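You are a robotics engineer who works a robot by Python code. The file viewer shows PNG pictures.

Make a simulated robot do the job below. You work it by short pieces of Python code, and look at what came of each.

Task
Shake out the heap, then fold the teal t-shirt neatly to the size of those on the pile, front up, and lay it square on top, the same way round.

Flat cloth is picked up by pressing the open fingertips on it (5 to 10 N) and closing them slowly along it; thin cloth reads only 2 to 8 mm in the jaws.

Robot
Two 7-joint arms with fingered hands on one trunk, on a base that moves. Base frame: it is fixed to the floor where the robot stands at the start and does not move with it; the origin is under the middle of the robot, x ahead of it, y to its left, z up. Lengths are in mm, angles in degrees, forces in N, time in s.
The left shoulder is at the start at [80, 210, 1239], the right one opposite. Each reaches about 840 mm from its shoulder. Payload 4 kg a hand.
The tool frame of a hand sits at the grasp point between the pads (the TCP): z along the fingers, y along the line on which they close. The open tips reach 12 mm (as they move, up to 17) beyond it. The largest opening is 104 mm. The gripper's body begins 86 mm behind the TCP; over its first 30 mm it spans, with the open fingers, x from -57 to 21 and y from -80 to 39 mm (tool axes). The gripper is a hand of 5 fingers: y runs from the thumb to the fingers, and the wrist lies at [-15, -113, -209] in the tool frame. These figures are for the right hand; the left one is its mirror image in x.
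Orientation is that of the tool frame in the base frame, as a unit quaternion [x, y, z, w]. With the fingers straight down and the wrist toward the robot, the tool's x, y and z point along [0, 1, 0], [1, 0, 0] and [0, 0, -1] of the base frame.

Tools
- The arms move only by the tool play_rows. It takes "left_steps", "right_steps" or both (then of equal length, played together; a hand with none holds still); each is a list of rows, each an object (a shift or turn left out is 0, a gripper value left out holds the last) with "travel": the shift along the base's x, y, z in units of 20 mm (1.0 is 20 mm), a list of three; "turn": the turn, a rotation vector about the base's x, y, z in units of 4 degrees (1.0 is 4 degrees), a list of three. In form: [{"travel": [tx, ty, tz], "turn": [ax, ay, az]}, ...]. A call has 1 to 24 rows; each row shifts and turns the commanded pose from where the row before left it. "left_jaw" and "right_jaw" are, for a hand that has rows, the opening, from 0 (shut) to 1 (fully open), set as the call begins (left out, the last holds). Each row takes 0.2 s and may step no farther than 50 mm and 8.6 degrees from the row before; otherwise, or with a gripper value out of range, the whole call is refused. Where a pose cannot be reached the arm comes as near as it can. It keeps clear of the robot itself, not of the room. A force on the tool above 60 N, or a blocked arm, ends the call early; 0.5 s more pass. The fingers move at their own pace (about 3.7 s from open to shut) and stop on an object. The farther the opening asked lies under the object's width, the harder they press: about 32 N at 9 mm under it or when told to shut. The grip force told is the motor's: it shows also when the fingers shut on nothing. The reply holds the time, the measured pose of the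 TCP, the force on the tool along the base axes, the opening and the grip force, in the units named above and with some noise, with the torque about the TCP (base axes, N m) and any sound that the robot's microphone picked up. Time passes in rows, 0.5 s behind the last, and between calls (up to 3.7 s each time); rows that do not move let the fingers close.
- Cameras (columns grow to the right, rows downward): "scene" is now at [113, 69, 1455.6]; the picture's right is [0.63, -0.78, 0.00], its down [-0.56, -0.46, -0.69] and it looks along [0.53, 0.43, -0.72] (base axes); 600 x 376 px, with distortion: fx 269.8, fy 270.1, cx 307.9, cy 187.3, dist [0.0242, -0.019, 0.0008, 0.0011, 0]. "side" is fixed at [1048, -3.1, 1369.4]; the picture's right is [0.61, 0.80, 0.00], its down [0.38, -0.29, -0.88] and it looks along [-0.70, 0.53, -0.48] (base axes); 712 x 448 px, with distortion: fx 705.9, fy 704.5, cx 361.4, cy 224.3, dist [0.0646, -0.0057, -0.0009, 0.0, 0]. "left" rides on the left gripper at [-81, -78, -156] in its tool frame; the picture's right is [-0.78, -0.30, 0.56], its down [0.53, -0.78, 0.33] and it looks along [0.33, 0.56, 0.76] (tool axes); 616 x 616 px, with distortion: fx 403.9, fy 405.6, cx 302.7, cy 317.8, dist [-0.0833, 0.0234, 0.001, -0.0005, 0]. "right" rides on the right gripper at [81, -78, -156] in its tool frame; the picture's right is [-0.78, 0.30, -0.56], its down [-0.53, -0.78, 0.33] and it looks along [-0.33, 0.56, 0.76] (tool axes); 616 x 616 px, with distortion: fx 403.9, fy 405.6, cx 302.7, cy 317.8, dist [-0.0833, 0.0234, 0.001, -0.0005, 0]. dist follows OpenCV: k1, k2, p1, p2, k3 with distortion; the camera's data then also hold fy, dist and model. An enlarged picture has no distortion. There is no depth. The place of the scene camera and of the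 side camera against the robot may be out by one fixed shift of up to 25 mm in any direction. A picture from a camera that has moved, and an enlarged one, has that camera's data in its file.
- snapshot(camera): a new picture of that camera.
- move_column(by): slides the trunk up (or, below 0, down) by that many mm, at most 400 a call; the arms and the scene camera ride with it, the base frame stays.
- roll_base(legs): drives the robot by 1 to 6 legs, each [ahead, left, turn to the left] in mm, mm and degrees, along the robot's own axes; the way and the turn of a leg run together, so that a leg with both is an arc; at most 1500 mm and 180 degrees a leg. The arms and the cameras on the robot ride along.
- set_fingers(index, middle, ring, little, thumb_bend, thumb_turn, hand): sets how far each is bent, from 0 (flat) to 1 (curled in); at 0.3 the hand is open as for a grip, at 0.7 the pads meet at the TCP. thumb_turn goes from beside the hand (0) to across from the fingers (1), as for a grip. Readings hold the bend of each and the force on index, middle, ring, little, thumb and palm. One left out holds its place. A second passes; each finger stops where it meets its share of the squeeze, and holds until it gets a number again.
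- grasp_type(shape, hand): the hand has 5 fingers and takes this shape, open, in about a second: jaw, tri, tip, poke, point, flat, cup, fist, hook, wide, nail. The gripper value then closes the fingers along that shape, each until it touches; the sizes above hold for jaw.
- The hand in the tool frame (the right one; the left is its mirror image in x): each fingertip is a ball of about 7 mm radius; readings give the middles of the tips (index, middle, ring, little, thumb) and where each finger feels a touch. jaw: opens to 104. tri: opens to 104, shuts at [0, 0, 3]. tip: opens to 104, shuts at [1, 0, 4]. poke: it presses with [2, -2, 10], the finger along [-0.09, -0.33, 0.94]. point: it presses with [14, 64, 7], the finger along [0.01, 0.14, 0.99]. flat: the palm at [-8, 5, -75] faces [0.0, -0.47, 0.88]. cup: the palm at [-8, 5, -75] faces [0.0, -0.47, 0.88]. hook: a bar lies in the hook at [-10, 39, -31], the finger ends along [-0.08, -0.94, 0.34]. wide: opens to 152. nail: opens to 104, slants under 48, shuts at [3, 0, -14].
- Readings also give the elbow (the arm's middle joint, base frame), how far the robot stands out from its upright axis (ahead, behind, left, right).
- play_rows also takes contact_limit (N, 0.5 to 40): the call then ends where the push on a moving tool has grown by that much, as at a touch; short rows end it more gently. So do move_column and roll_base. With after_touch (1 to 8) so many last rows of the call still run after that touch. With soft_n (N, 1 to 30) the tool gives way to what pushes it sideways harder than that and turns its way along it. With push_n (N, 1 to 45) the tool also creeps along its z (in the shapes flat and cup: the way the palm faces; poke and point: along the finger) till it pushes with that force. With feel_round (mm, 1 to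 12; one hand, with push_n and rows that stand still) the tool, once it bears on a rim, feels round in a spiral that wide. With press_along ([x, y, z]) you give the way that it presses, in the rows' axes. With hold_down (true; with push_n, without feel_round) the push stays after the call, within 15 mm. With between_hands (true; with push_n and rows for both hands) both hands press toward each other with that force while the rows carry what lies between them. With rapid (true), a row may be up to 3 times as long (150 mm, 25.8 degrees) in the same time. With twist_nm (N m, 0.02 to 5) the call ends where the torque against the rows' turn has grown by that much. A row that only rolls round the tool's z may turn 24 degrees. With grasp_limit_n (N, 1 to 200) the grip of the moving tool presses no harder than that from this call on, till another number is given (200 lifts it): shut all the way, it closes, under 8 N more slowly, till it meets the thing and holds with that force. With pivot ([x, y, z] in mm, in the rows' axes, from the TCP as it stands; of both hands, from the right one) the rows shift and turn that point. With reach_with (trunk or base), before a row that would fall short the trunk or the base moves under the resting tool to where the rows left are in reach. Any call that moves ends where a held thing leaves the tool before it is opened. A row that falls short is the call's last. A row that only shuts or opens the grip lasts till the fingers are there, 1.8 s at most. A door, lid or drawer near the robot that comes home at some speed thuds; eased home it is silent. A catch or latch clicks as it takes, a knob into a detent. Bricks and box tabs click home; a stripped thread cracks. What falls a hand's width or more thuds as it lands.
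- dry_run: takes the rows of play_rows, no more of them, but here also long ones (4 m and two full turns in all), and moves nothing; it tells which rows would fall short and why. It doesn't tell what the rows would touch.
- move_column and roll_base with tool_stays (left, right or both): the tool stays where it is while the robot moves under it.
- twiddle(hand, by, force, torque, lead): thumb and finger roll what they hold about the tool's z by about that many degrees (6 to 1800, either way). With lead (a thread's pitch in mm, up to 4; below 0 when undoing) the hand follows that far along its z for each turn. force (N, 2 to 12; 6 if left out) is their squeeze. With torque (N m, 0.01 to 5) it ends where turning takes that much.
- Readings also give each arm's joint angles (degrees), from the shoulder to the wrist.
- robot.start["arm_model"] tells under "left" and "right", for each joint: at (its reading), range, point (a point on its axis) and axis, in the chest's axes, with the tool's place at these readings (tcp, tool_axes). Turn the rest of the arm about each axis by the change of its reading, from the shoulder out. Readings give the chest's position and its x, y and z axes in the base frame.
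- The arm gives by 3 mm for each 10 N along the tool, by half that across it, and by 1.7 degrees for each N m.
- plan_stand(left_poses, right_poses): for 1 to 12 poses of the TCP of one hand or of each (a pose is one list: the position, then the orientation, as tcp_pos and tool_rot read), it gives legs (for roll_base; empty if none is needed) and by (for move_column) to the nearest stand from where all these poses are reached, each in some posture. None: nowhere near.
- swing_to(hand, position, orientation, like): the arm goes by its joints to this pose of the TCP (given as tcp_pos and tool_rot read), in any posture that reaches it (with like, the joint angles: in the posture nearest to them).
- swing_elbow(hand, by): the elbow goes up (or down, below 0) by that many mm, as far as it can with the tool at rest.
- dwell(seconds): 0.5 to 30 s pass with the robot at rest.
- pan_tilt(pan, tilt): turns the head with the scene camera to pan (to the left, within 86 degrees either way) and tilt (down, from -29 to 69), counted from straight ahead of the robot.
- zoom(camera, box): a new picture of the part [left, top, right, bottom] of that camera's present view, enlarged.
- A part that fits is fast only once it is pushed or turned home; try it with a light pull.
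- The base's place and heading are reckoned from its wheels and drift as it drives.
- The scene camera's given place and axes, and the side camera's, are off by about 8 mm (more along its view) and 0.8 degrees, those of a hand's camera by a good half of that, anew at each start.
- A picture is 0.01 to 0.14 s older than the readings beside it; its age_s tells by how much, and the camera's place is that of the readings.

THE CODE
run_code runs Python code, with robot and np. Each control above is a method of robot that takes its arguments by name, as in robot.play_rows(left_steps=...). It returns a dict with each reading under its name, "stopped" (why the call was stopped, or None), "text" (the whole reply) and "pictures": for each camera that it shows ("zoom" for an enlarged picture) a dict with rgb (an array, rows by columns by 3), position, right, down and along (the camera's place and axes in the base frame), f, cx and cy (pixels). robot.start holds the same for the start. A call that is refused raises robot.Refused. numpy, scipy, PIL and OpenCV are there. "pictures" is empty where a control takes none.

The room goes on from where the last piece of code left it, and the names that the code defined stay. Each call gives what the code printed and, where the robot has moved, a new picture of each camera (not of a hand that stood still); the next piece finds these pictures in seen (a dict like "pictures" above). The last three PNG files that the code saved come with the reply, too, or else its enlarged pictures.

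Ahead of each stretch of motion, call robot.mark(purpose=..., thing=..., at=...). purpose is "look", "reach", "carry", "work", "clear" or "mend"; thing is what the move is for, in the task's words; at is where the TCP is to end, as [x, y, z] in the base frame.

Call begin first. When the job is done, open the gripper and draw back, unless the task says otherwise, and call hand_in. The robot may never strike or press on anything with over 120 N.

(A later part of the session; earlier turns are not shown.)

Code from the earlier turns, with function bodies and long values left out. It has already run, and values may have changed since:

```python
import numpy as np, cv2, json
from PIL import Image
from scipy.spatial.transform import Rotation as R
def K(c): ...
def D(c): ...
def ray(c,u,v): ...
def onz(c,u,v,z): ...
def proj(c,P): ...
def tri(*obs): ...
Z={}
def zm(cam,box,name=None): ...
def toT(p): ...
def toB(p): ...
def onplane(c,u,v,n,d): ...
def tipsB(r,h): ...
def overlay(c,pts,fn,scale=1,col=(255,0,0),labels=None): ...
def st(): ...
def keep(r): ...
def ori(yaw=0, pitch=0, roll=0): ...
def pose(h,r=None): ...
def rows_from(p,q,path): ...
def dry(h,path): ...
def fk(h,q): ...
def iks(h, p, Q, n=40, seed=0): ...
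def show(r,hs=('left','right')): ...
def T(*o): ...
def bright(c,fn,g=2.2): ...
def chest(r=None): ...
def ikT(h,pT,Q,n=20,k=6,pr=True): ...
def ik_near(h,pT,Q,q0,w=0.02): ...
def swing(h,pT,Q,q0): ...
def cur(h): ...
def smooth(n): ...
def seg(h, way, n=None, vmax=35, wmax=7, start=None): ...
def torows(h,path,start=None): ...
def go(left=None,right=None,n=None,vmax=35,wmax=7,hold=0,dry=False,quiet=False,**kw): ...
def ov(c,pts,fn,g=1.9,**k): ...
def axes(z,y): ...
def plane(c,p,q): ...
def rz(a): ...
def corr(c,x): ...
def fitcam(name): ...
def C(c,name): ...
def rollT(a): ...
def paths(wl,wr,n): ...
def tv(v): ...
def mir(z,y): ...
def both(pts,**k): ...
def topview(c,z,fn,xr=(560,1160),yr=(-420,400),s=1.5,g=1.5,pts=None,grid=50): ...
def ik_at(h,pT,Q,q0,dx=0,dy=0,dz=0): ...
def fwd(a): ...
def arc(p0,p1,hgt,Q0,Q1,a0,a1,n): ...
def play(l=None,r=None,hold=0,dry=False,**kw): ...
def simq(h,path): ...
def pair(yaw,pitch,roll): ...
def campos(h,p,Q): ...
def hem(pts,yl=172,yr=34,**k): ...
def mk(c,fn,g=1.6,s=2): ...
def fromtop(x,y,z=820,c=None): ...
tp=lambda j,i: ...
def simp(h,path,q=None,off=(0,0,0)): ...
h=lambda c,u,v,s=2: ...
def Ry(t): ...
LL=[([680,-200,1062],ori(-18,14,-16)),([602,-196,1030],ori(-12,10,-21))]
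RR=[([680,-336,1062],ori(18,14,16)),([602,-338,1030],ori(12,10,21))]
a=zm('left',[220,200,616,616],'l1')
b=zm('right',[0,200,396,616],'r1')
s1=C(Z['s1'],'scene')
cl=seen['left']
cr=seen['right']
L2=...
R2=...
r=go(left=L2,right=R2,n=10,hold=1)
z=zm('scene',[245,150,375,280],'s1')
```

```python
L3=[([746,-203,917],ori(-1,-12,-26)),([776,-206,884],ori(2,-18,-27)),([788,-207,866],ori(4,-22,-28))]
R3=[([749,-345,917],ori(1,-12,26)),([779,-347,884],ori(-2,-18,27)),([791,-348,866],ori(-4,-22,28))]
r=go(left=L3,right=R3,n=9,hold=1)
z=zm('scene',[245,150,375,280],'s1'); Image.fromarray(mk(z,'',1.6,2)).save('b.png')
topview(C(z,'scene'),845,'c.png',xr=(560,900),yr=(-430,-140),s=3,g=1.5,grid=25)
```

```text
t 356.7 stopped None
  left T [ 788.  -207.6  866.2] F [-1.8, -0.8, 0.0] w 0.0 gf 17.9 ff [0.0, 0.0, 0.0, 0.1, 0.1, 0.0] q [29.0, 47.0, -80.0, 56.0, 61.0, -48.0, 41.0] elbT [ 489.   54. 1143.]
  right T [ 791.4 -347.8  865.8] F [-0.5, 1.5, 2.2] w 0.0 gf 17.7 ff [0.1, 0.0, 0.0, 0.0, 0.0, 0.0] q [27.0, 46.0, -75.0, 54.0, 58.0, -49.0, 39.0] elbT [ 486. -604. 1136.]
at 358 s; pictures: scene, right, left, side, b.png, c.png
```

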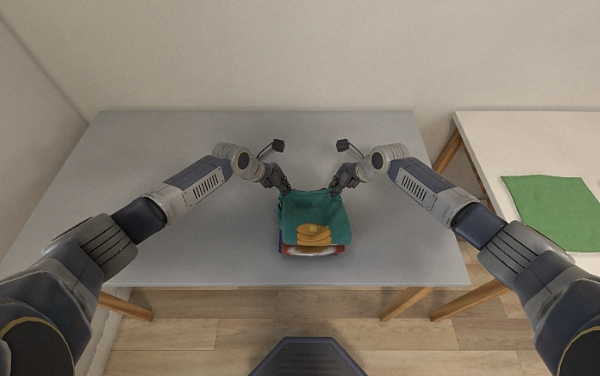

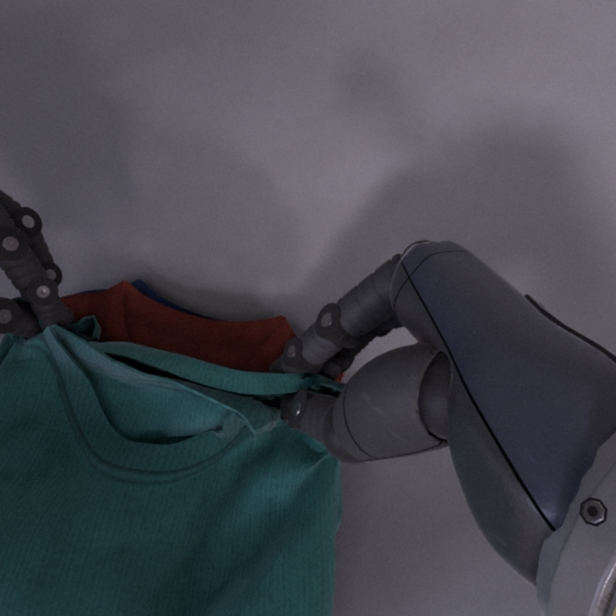

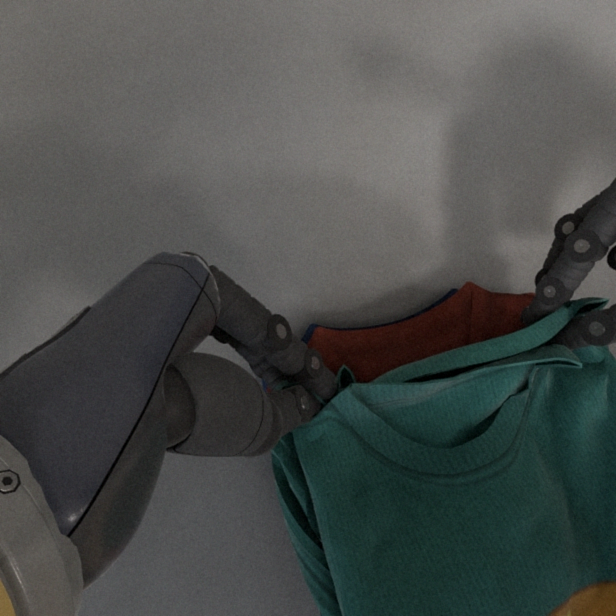

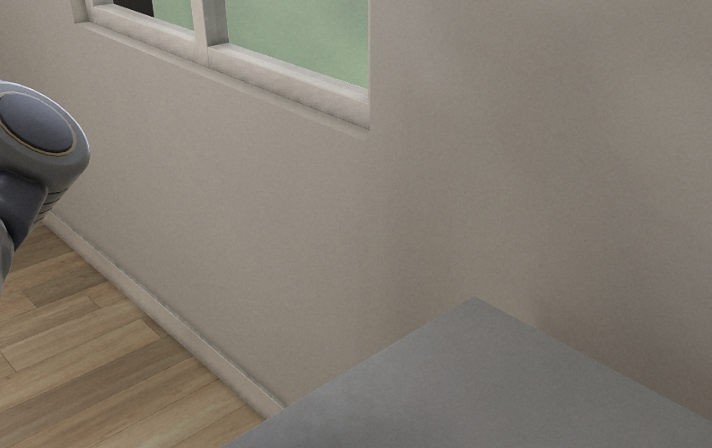

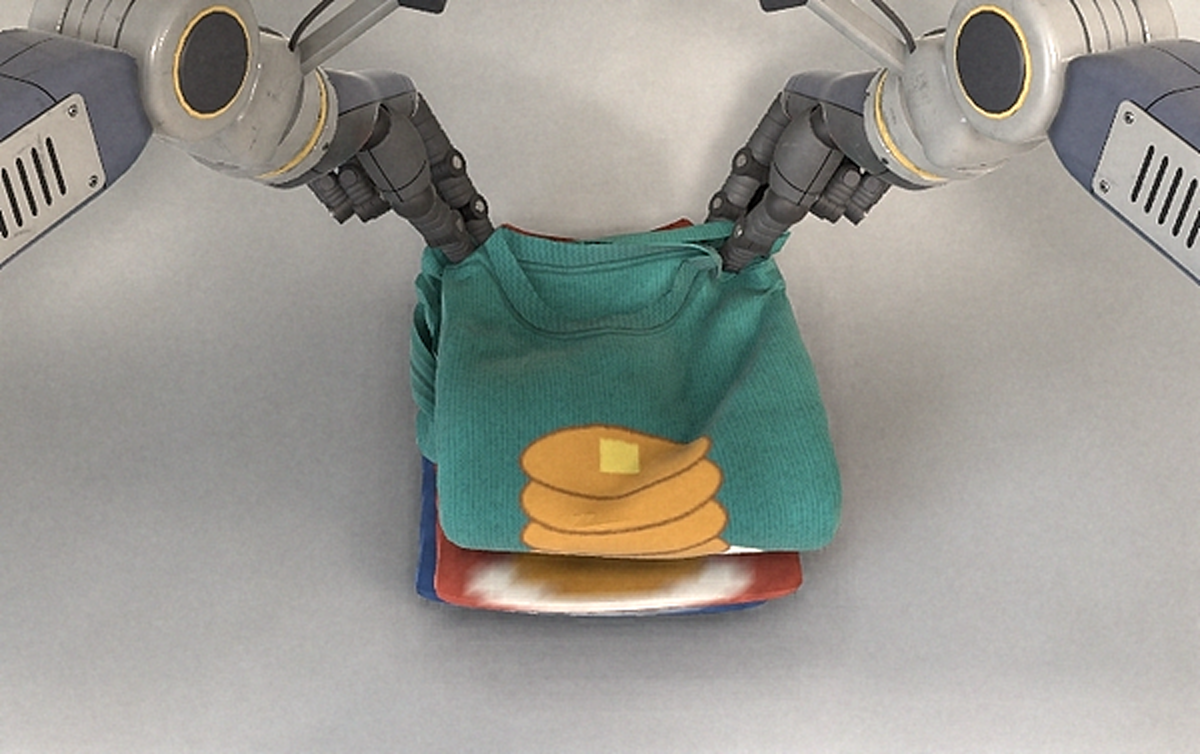

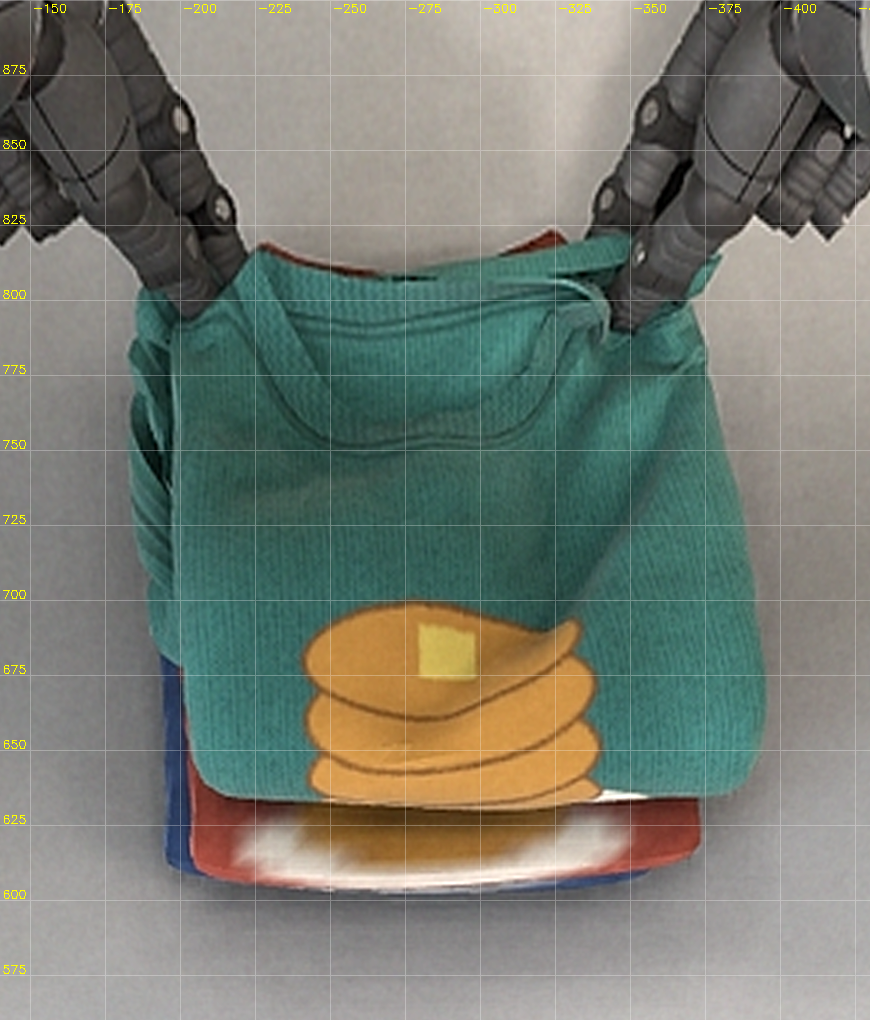

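```python
QfL=ori(4,-26,-28); QfR=ori(-4,-26,28)
r=go(left=[([791,-206,850],QfL)],right=[([794,-346,850],QfR)],n=3)
robot.mark(purpose='clear',thing='teal t-shirt',at=toB([850,-190,885]).tolist())
r=keep(robot.play_rows(left_steps=[tv([1.5,0,0.5])]*4,right_steps=[tv([1.5,0,0.5])]*4,left_jaw=0.2,right_jaw=0.2)); show(r)
go(left=[([820,-201,860],QfL),([845,-192,880],ori(4,-18,-28))],right=[([823,-351,860],QfR),([848,-360,880],ori(-4,-18,28))],n=6,dry=True)
```

```text
t 363.1 stopped None
  left T [ 792.  -205.7  850.1] F [-0.5, -0.9, 1.9] w 0.0 gf 17.9 ff [0.0, 0.0, 0.0, 0.0, 0.0, 0.0] q [24.0, 49.0, -78.0, 47.0, 68.0, -48.0, 35.0] elbT [ 504.   39. 1150.]
  right T [ 794.2 -345.9  849.9] F [-0.4, 0.2, 4.3] w 0.0 gf 18.0 ff [0.0, 0.0, 0.0, 0.0, 0.0, 0.1] q [21.0, 47.0, -72.0, 46.0, 64.0, -50.0, 34.0] elbT [ 503. -587. 1142.]
t 364.8 stopped None
  left T [ 797.8 -206.2  851.2] F [0.3, -1.3, 1.2] w 23.5 gf 10.9 ff [0.1, 0.0, 0.0, 0.0, 0.0, 0.1] q [23.0, 50.0, -77.0, 45.0, 69.0, -48.0, 34.0] elbT [ 509.   36. 1152.]
  right T [ 800.2 -346.7  851.1] F [-1.9, 0.0, 1.9] w 23.8 gf 9.8 ff [0.1, 0.0, 0.0, 0.0, 0.0, 0.0] q [20.0, 48.0, -71.0, 44.0, 65.0, -50.0, 33.0] elbT [ 506. -584. 1144.]
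['every row is in reach']
at 365 s; pictures: scene, right, left, side
```

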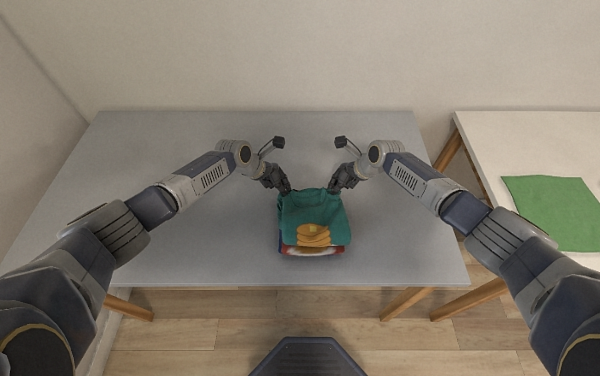

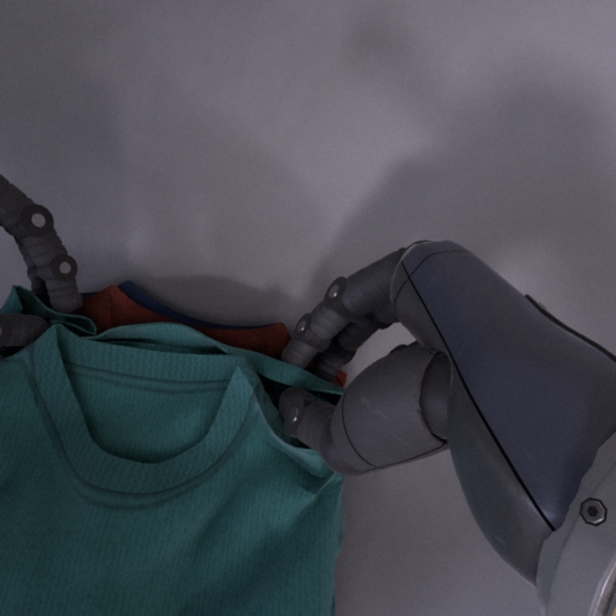

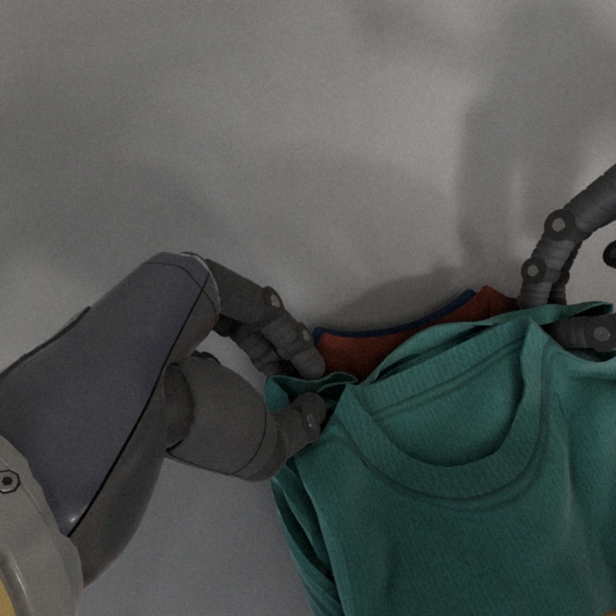

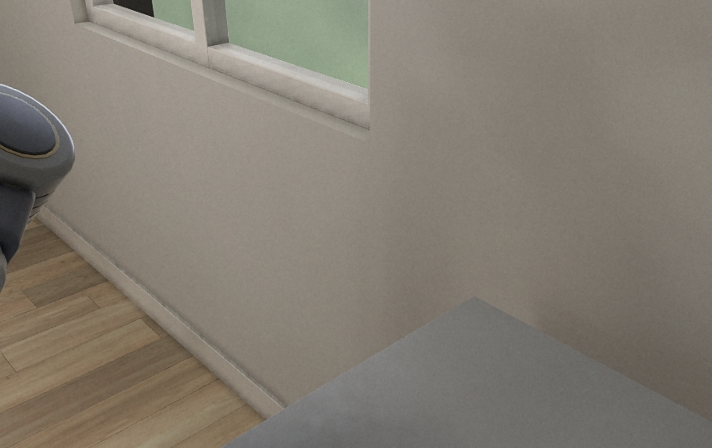

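```python
robot.mark(purpose='clear',thing='teal t-shirt',at=toB([790,-140,950]).tolist())
r=go(left=[([815,-198,866],QfL),([824,-180,900],ori(0,-15,-26)),([790,-140,950],ori(-15,5,-18))],right=[([818,-355,866],QfR),([827,-374,900],ori(0,-15,26)),([790,-425,950],ori(15,5,18))],n=10,hold=1)
z=zm('scene',[255,170,370,275],'s1'); Image.fromarray(mk(z,'',1.6,2)).save('b.png')
topview(C(z,'scene'),845,'c.png',xr=(560,900),yr=(-430,-140),s=3,g=1.5,grid=25)
```

```text
t 368.6 stopped None
  left T [ 790.2 -139.7  950.4] F [-0.8, -2.1, -0.5] w 20.8 gf 0.0 ff [0.0, 0.0, 0.0, 0.0, 0.0, 0.0] q [54.0, 49.0, -89.0, 80.0, 58.0, -40.0, 13.0] elbT [ 423.  124. 1151.]
  right T [ 789.9 -424.6  950.7] F [1.0, 1.2, 3.7] w 20.2 gf 0.0 ff [0.0, 0.0, 0.1, 0.1, 0.1, 0.0] q [54.0, 45.0, -84.0, 81.0, 55.0, -43.0, 11.0] elbT [ 415. -674. 1137.]
at 369 s; pictures: scene, right, left, side, b.png, c.png
```

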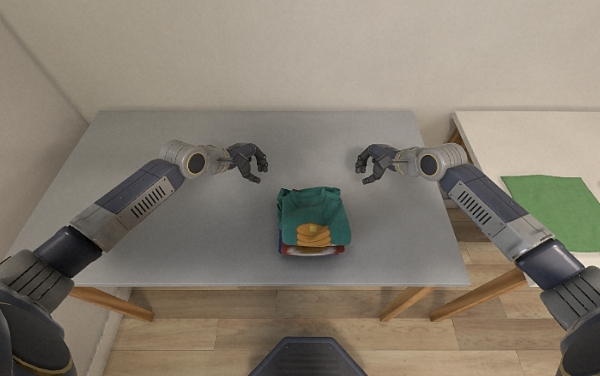

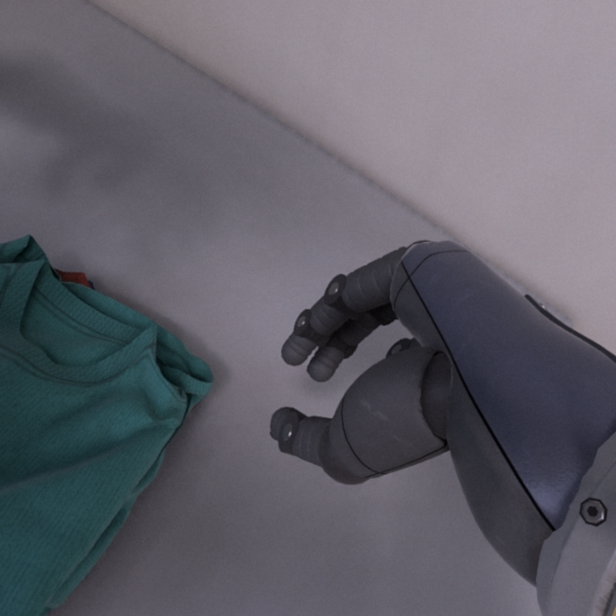

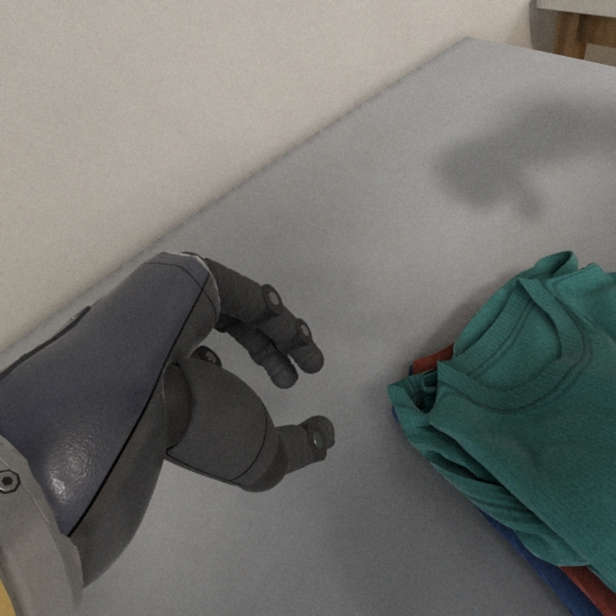

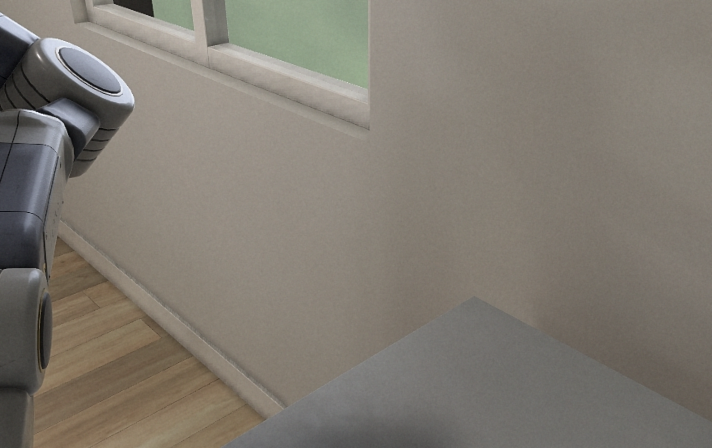

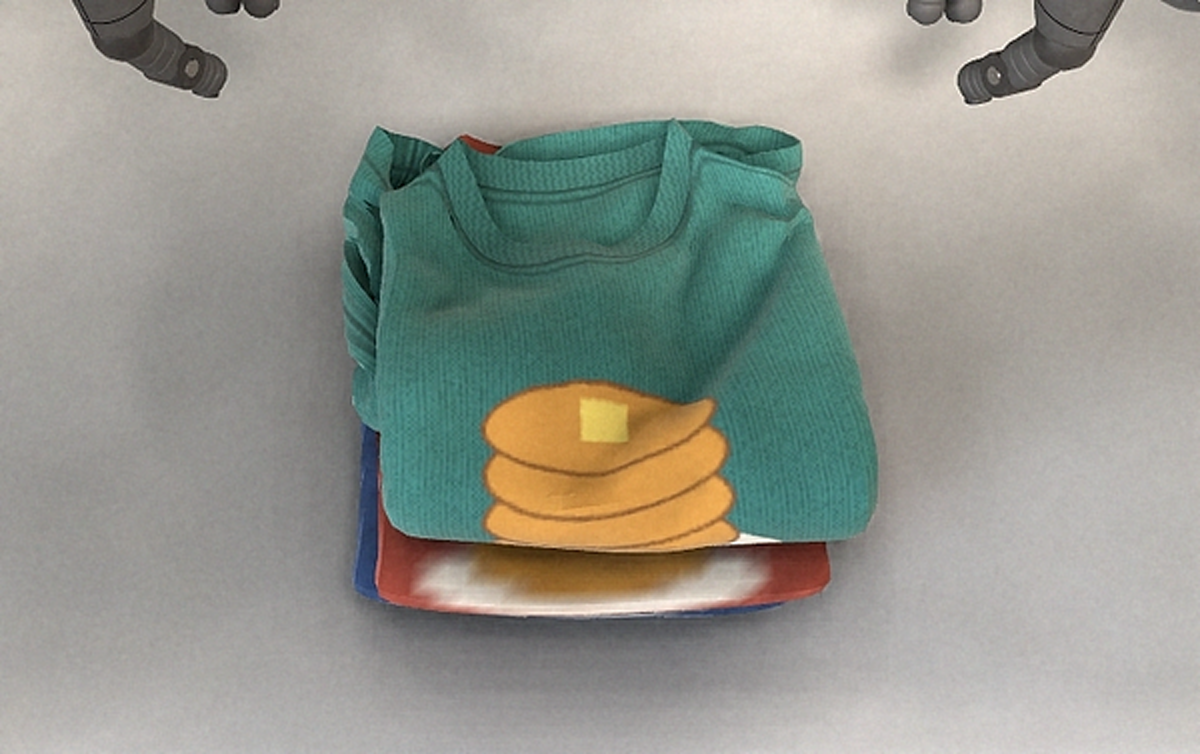

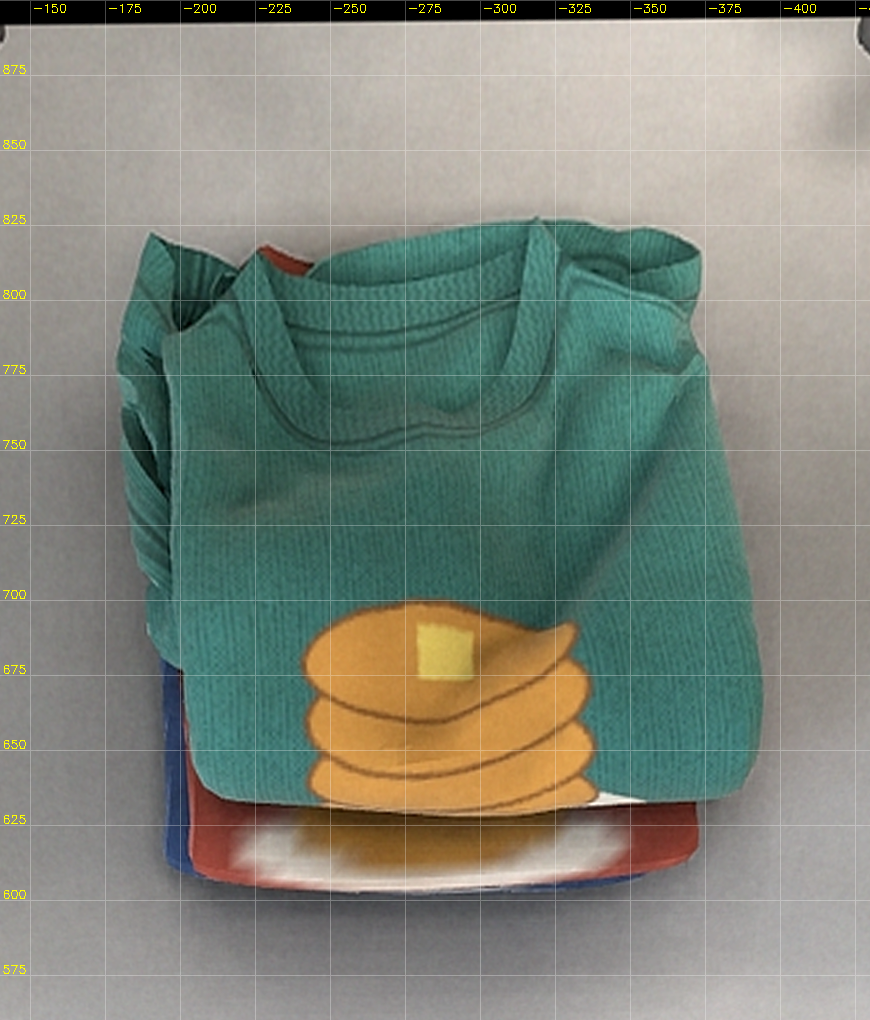

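```python
a=zm('left',[370,230,616,616],'l1'); b=zm('right',[0,220,260,616],'r1')
Image.fromarray(mk(a,'a.png',2.2,2)).save('a.png'); Image.fromarray(mk(b,'b.png',2.2,2)).save('b.png')
print(toT(a['position']),toT(b['position']),a['rgb'].shape)
```

```text
[ 693.94019531 -143.42665487 1116.1       ] [ 691.97955331 -419.40595823 1117.4       ] (616, 616, 3)
at 369 s; pictures: a.png, b.png
```

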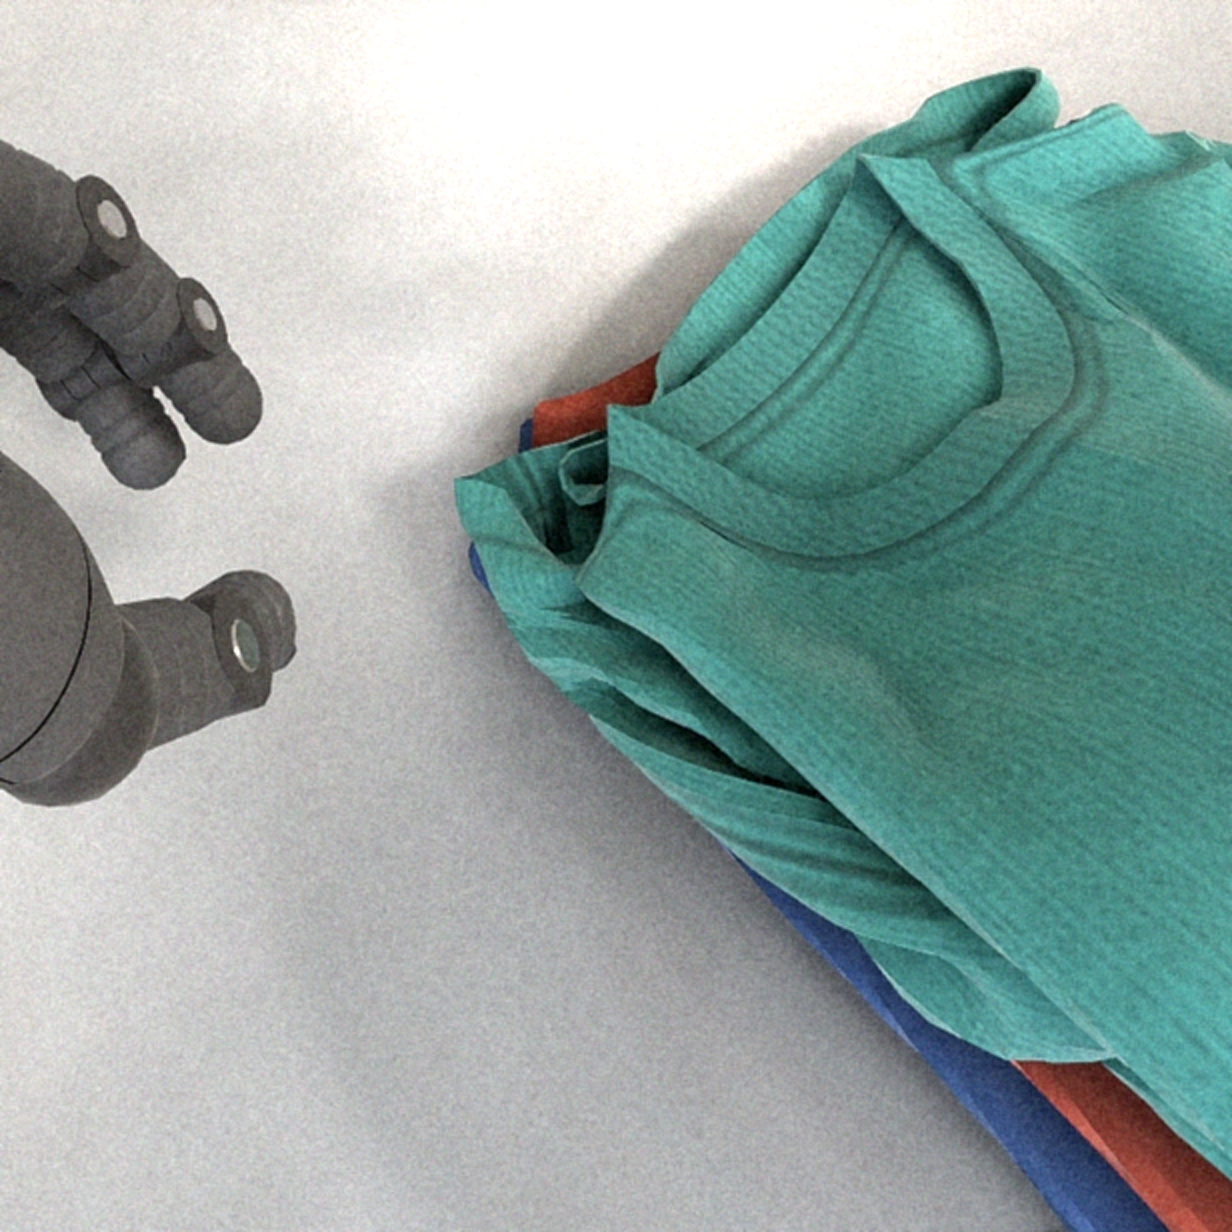

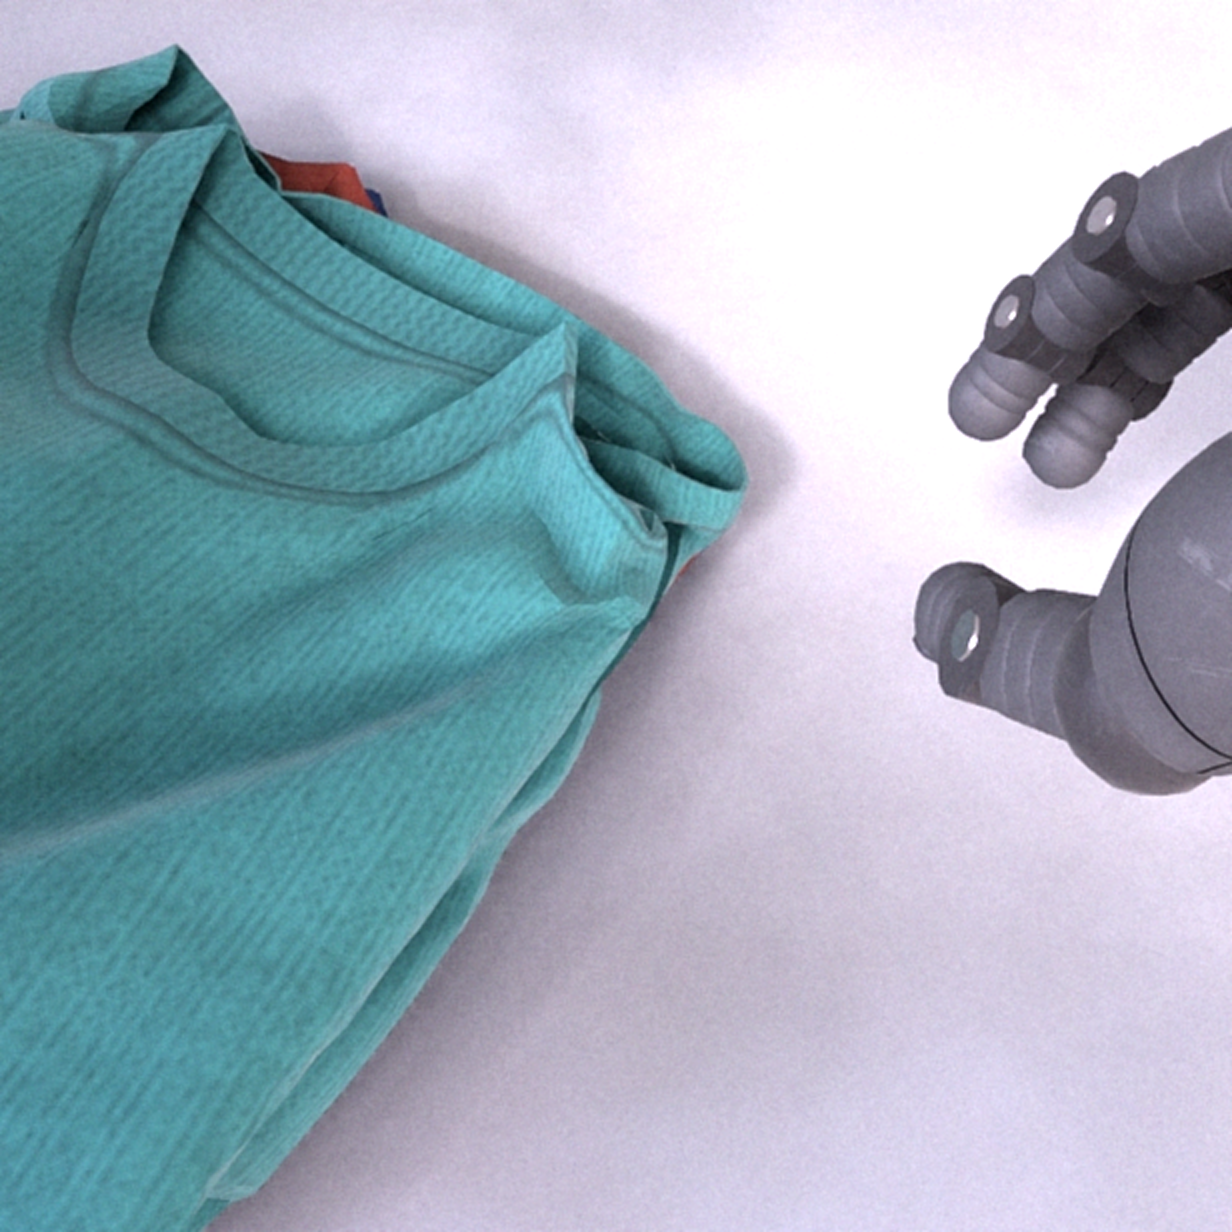

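```python
a=Z['l1']; b=Z['r1']; s1=C(Z['s1'],'scene')
h=lambda c,u,v,s=2:(c,u/s,v/s)
print('L collar tip',T(h(a,608,405),h(b,226,126)),T(h(a,608,405),h(s1,458,138)))
print('R collar tip',T(h(a,860,153),h(b,565,323)),T(h(b,565,323),h(s1,675,119)))
print('L hem corner',T(h(a,455,479),h(b,176,44)),T(h(a,455,479),h(s1,378,126)))
print('R hem corner',T(h(a,1038,70),h(b,745,485)))
print('neck',T(h(a,1002,398),h(b,228,407)))
print('R shoulder',T(h(a,1115,104),h(b,665,528)))
print('L shoulder',T(h(a,577,583),h(s1,381,193)))
print('red collar L tip',T(h(a,535,405),h(b,352,165)))
print('L bulge near end',T(h(a,1010,1060),h(s1,365,426)))
A=topview(a,850,None,xr=(600,870),yr=(-420,-150),s=3,g=2.0); B=topview(b,850,None,xr=(600,870),yr=(-420,-150),s=3,g=2.0)
topview(a,840,'a.png',xr=(600,870),yr=(-420,-150),s=3,g=2.0,grid=25); topview(b,850,'b.png',xr=(600,870),yr=(-420,-150),s=3,g=2.0,grid=25)
```

```text
L collar tip ([801.5, -223.3, 863.2], [0.8, 0.8]) ([804.5, -226.0, 858.7], [2.1, 2.1])
R collar tip ([815.3, -313.3, 857.9], [0.4, 0.4]) ([809.8, -318.2, 869.7], [0.3, 0.3])
L hem corner ([814.5, -188.2, 853.6], [1.5, 1.5]) ([816.8, -190.3, 849.1], [2.3, 2.3])
R hem corner ([813.4, -370.1, 843.3], [2.7, 2.7])
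neck ([752.9, -281.0, 862.1], [0.8, 0.8])
R shoulder ([790.8, -364.3, 851.7], [1.6, 1.6])
L shoulder ([778.3, -194.2, 855.8], [2.5, 2.5])
red collar L tip ([831.6, -222.7, 822.1], [1.4, 1.4])
L bulge near end ([676.1, -194.3, 849.2], [1.5, 1.5])
at 369 s; pictures: a.png, b.png
```

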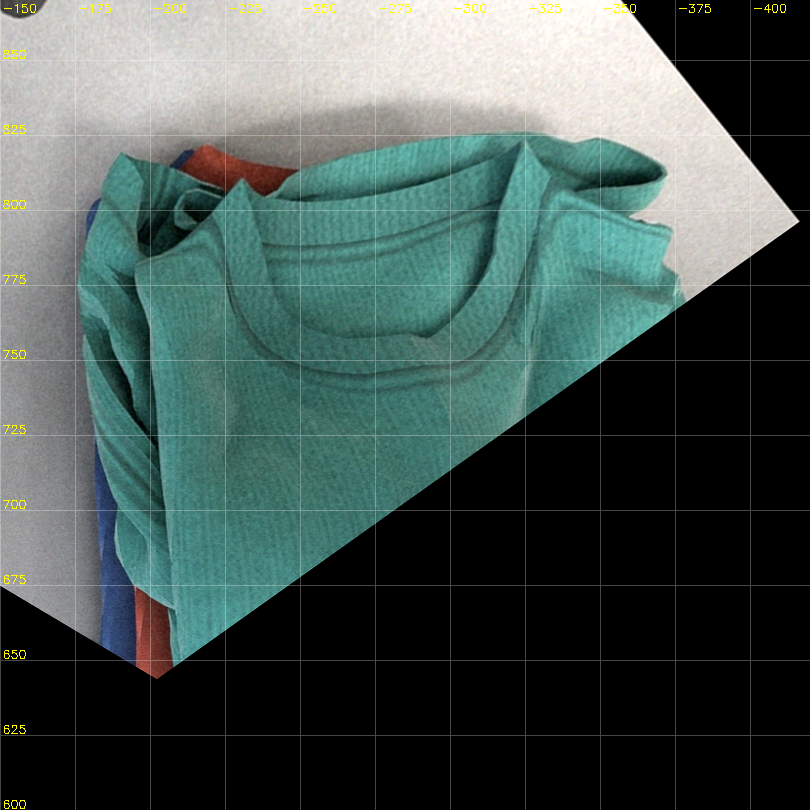

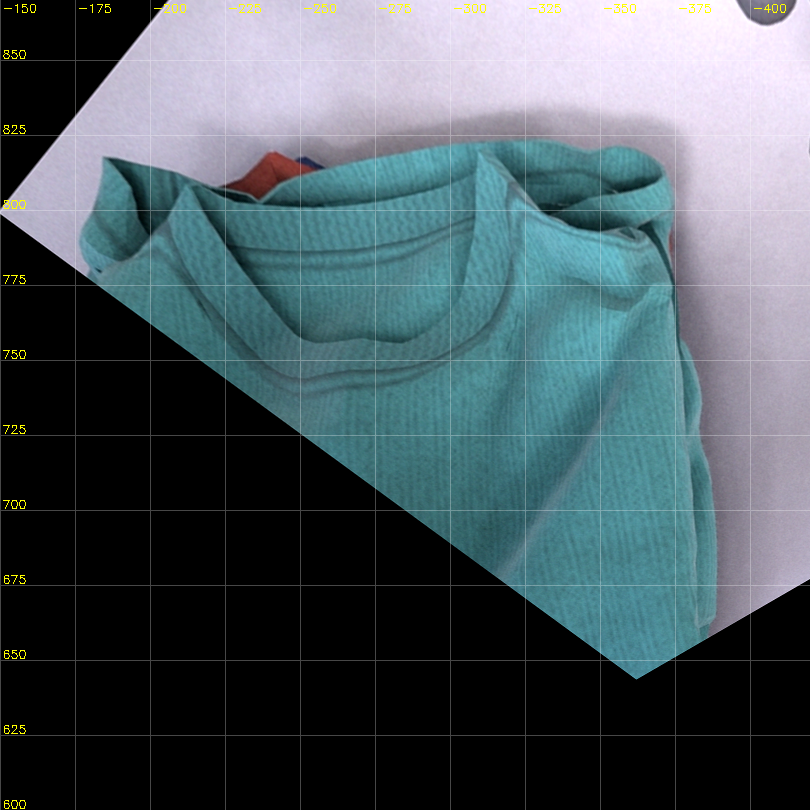

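```python
robot.mark(purpose='reach',thing='teal t-shirt (square its sides)',at=toB([740,-150,900]).tolist())
r=keep(robot.grasp_type(shape='flat',hand='left')); r=keep(robot.grasp_type(shape='flat',hand='right')); show(st())
print(st()['left_fingertips']); print(st()['right_fingertips']); print(st()['right_bend'])
```

```text
t 370.4 stopped None
  left T [ 790.  -139.8  950.6] F [-1.0, -2.1, -0.5] w 0.0 gf 0.1 ff [0.0, 0.0, 0.0, 0.0, 0.0, 0.0] q [54.0, 49.0, -89.0, 80.0, 58.0, -40.0, 14.0] elbT [ 423.  124. 1151.]
  right T [ 789.7 -424.5  950.8] F [1.1, 1.3, 3.8] w 96.1 gf 0.1 ff [0.0, 0.0, 0.0, 0.0, 0.0, 0.1] q [54.0, 45.0, -84.0, 81.0, 55.0, -43.0, 11.0] elbT [ 415. -674. 1137.]
[[-10.3, 93.3, -21.1], [10.3, 105.8, -20.4], [33.3, 96.9, -22.8], [55.0, 75.2, -37.3], [-41.0, 56.7, -47.3]]
[[11.7, 93.7, -22.9], [-10.4, 105.1, -17.8], [-32.8, 93.0, -18.3], [-54.1, 68.9, -30.5], [45.1, 53.8, -46.2]]
[0.02, 0.01, 0.04, 0.12, 0.33, 0.12]
at 370 s; pictures: scene, right, left, side
```

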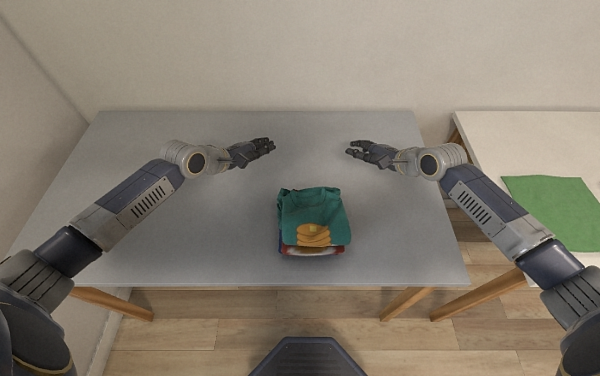

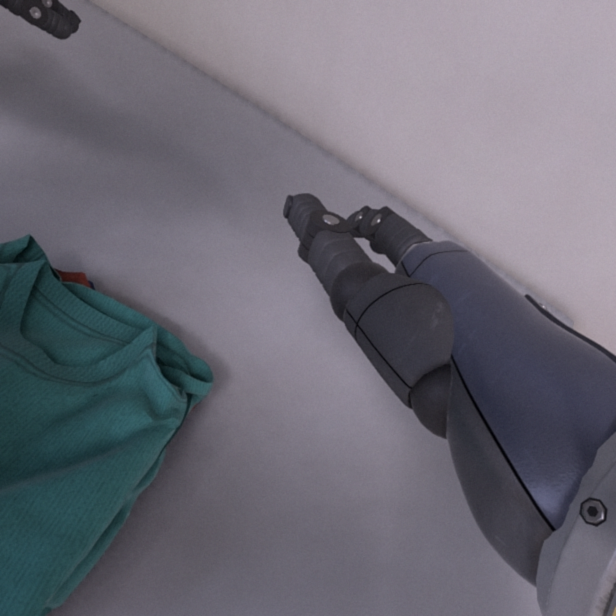

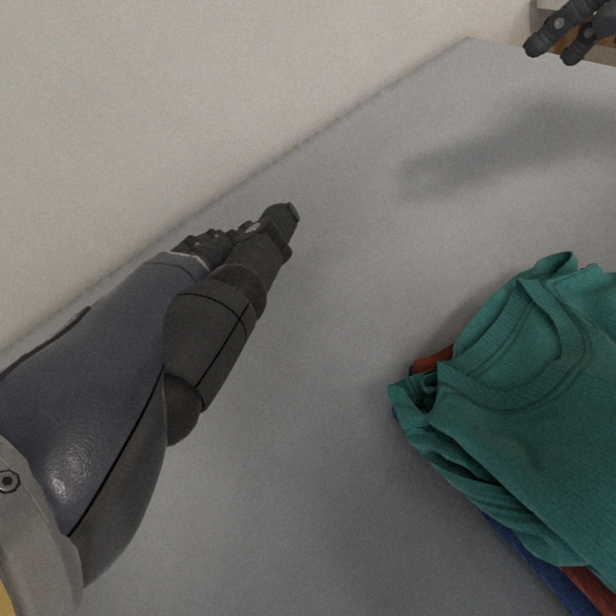

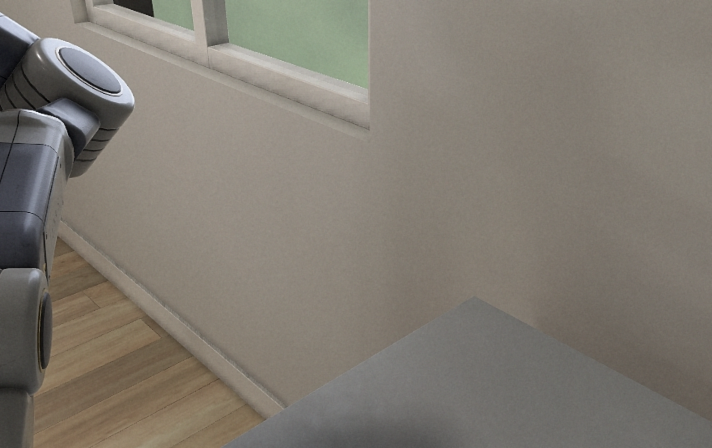

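```python
def handQ(a,n):
    a=np.array(a,float); a/=np.linalg.norm(a); n=np.array(n,float); n-=a*(a@n); n/=np.linalg.norm(n)
    a=toB(a); n=toB(n); c_,s_=0.882,0.471
    y=c_*a-s_*n; z=s_*a+c_*n; y/=np.linalg.norm(y); z/=np.linalg.norm(z)
    return R.from_matrix(np.stack([np.cross(y,z),y,z],1))
FT={'left':np.array([[-10.3,93.3,-21.1],[10.3,105.8,-20.4],[33.3,96.9,-22.8],[55.0,75.2,-37.3],[-41.0,56.7,-47.3]])}
FT['right']=FT['left']*[-1,1,1]
def tcp_for(h,Q,pt,tool): return np.array(pt,float)-toT(Q.apply(tool))
def sideQ(s,phi=40,lean=12):   # s=+1 right hand (faces +y), -1 left
    p=np.radians(phi); Rx=R.from_euler('x',s*lean,degrees=True)
    return handQ(Rx.apply([np.sin(p),0,-np.cos(p)]),Rx.apply([0,s,0]))
SL=sideQ(-1); SR=sideQ(1)
print(st()['right_fingertips'])
def tipsAt(h,p,Q): return (np.array(p)+toT(Q.apply(FT[h]))).round().tolist()
pl=lambda x,y,z:(tcp_for('left',SL,[x,y,z],FT['left'][2]),SL)
pr=lambda x,y,z:(tcp_for('right',SR,[x,y,z],FT['right'][2]),SR)
print(tipsAt('left',*pl(775,-196,838))); print(tipsAt('right',*pr(685,-375,841)))
print(campos('left',*pl(775,-196,838)),campos('right',*pr(685,-375,841)))
LA=[pl(790,-130,900),pl(775,-155,838)]; RA=[pr(715,-440,900),pr(685,-412,841)]
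print(cur('left')[0],LA[0][0],LA[1][0]); print(cur('right')[0],RA[0][0],RA[1][0])
simp('left',LA+[pl(775,-196,838)]); simp('right',RA+[pr(685,-375,841)])
print(np.degrees((SL*cur('left')[1].inv()).magnitude()))
from scipy.spatial.transform import Slerp
for h_,W in (('left',LA),('right',RA)):
    p0,q0=cur(h_); sl=Slerp([0,1],R.concatenate([q0,W[0][1]]))
    for t in (0,.25,.5,.75,1):
        tp_=np.array(tipsAt(h_,p0+(W[0][0]-p0)*t,sl(t))); print(h_,t,tp_.min(0),tp_.max(0))
go(left=LA,right=RA,n=16,dry=True)
```

```text
[[11.7, 93.7, -22.9], [-10.4, 105.1, -17.8], [-32.8, 93.0, -18.3], [-54.1, 68.9, -30.5], [45.1, 53.8, -46.2]]
[[807.0, -193.0, 868.0], [798.0, -192.0, 845.0], [775.0, -196.0, 838.0], [742.0, -192.0, 843.0], [802.0, -176.0, 919.0]]
[[717.0, -378.0, 871.0], [708.0, -379.0, 848.0], [685.0, -375.0, 841.0], [652.0, -379.0, 846.0], [712.0, -395.0, 922.0]]
[ 723.05821904 -111.81777597 1065.18306396] [ 633.05821904 -459.18222403 1068.18306396]
[ 790.02303843 -139.78697635  950.6       ] [ 767.47004531 -177.96682214  990.60863709] [ 752.47004531 -202.96682214  928.60863709]
[ 789.70372431 -424.5427279   950.8       ] [ 692.47004531 -392.03317786  990.60863709] [ 662.47004531 -364.03317786  931.60863709]
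   left [ 767. -178.  991.] [67.0, 22.0, -76.0, 87.0, 58.0, -50.0, 82.0] 0.1 [ 335.   36. 1071.]
   left [ 752. -203.  929.] [70.0, 15.0, -80.0, 80.0, 58.0, -43.0, 72.0] 0.0 [ 317.    4. 1060.]
   left [ 752. -244.  929.] [62.0, 14.0, -79.0, 80.0, 51.0, -39.0, 80.0] 0.0 [ 325.   -2. 1059.]
   right [ 692. -392.  991.] [72.0, -9.0, -52.0, 101.0, 43.0, -73.0, 59.0] 0.1 [ 277. -442. 1055.]
   right [ 662. -364.  932.] [69.0, -20.0, -43.0, 95.0, 41.0, -68.0, 44.0] 0.0 [ 255. -390. 1073.]
   right [ 662. -327.  932.] [67.0, -23.0, -46.0, 96.0, 37.0, -63.0, 46.0] 0.0 [ 246. -376. 1080.]
98.15484103585798
left 0 [ 833. -177.  971.] [ 895.  -97. 1013.]
left 0.25 [ 845. -155.  953.] [ 891.  -83. 1019.]
left 0.5 [ 830. -134.  932.] [ 874.  -82. 1013.]
left 0.75 [ 794. -122.  913.] [850. -97. 999.]
left 1 [ 757. -130.  900.] [ 822. -110.  981.]
right 0 [ 834. -468.  970.] [ 894. -388. 1013.]
right 0.25 [ 827. -484.  953.] [ 871. -411. 1019.]
right 0.5 [ 792. -486.  932.] [ 836. -434. 1013.]
right 0.75 [ 737. -472.  913.] [ 793. -447.  999.]
right 1 [ 682. -460.  900.] [ 747. -440.  981.]
['every row is in reach']
at 370 s; pictures: scene, side
```

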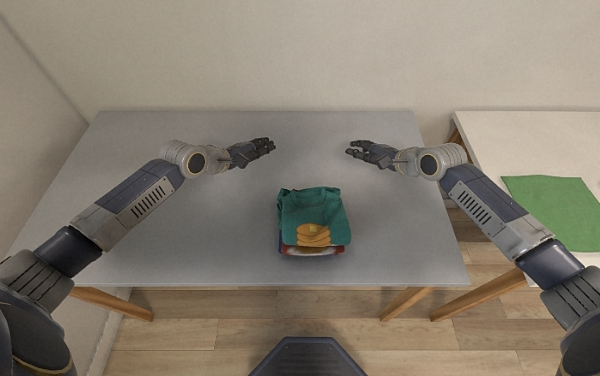

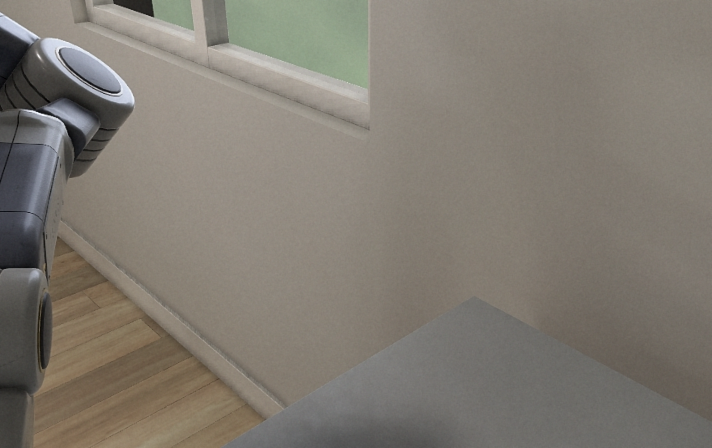

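```python
SL=sideQ(-1,40,20); SR=sideQ(1,40,18)
LA=[pl(790,-130,895),pl(775,-158,838)]; RA=[pr(715,-440,895),pr(685,-410,841)]
robot.mark(purpose='reach',thing='teal t-shirt (square its sides)',at=toB(LA[-1][0]).tolist())
r=go(left=LA,right=RA,n=17,hold=1)
for h_ in ('left','right'): print(h_,toT(tipsB(r,h_)).round().tolist())
z=zm('scene',[245,160,385,280],'s1'); Image.fromarray(mk(z,'',1.6,2)).save('b.png')
```

```text
t 374.5 stopped None
  left T [ 751.9 -192.9  934.4] F [-1.2, -1.9, 0.1] w 0.0 gf 0.0 ff [0.0, 0.1, 0.0, 0.0, 0.0, 0.1] q [72.0, 17.0, -82.0, 76.0, 74.0, -43.0, 64.0] elbT [ 316.   18. 1063.]
  right T [ 662.1 -371.6  935.9] F [-3.3, -0.4, 0.1] w 96.1 gf 0.0 ff [0.0, 0.1, 0.1, 0.0, 0.0, 0.0] q [102.0, 33.0, -128.0, 92.0, 79.0, -26.0, 71.0] elbT [ 255. -658. 1107.]
left [[806.0, -151.0, 867.0], [797.0, -154.0, 844.0], [774.0, -158.0, 838.0], [740.0, -154.0, 843.0], [801.0, -127.0, 915.0]]
right [[719.0, -420.0, 870.0], [708.0, -415.0, 848.0], [686.0, -412.0, 841.0], [652.0, -414.0, 845.0], [712.0, -438.0, 920.0]]
at 374 s; pictures: scene, right, left, side, b.png
```

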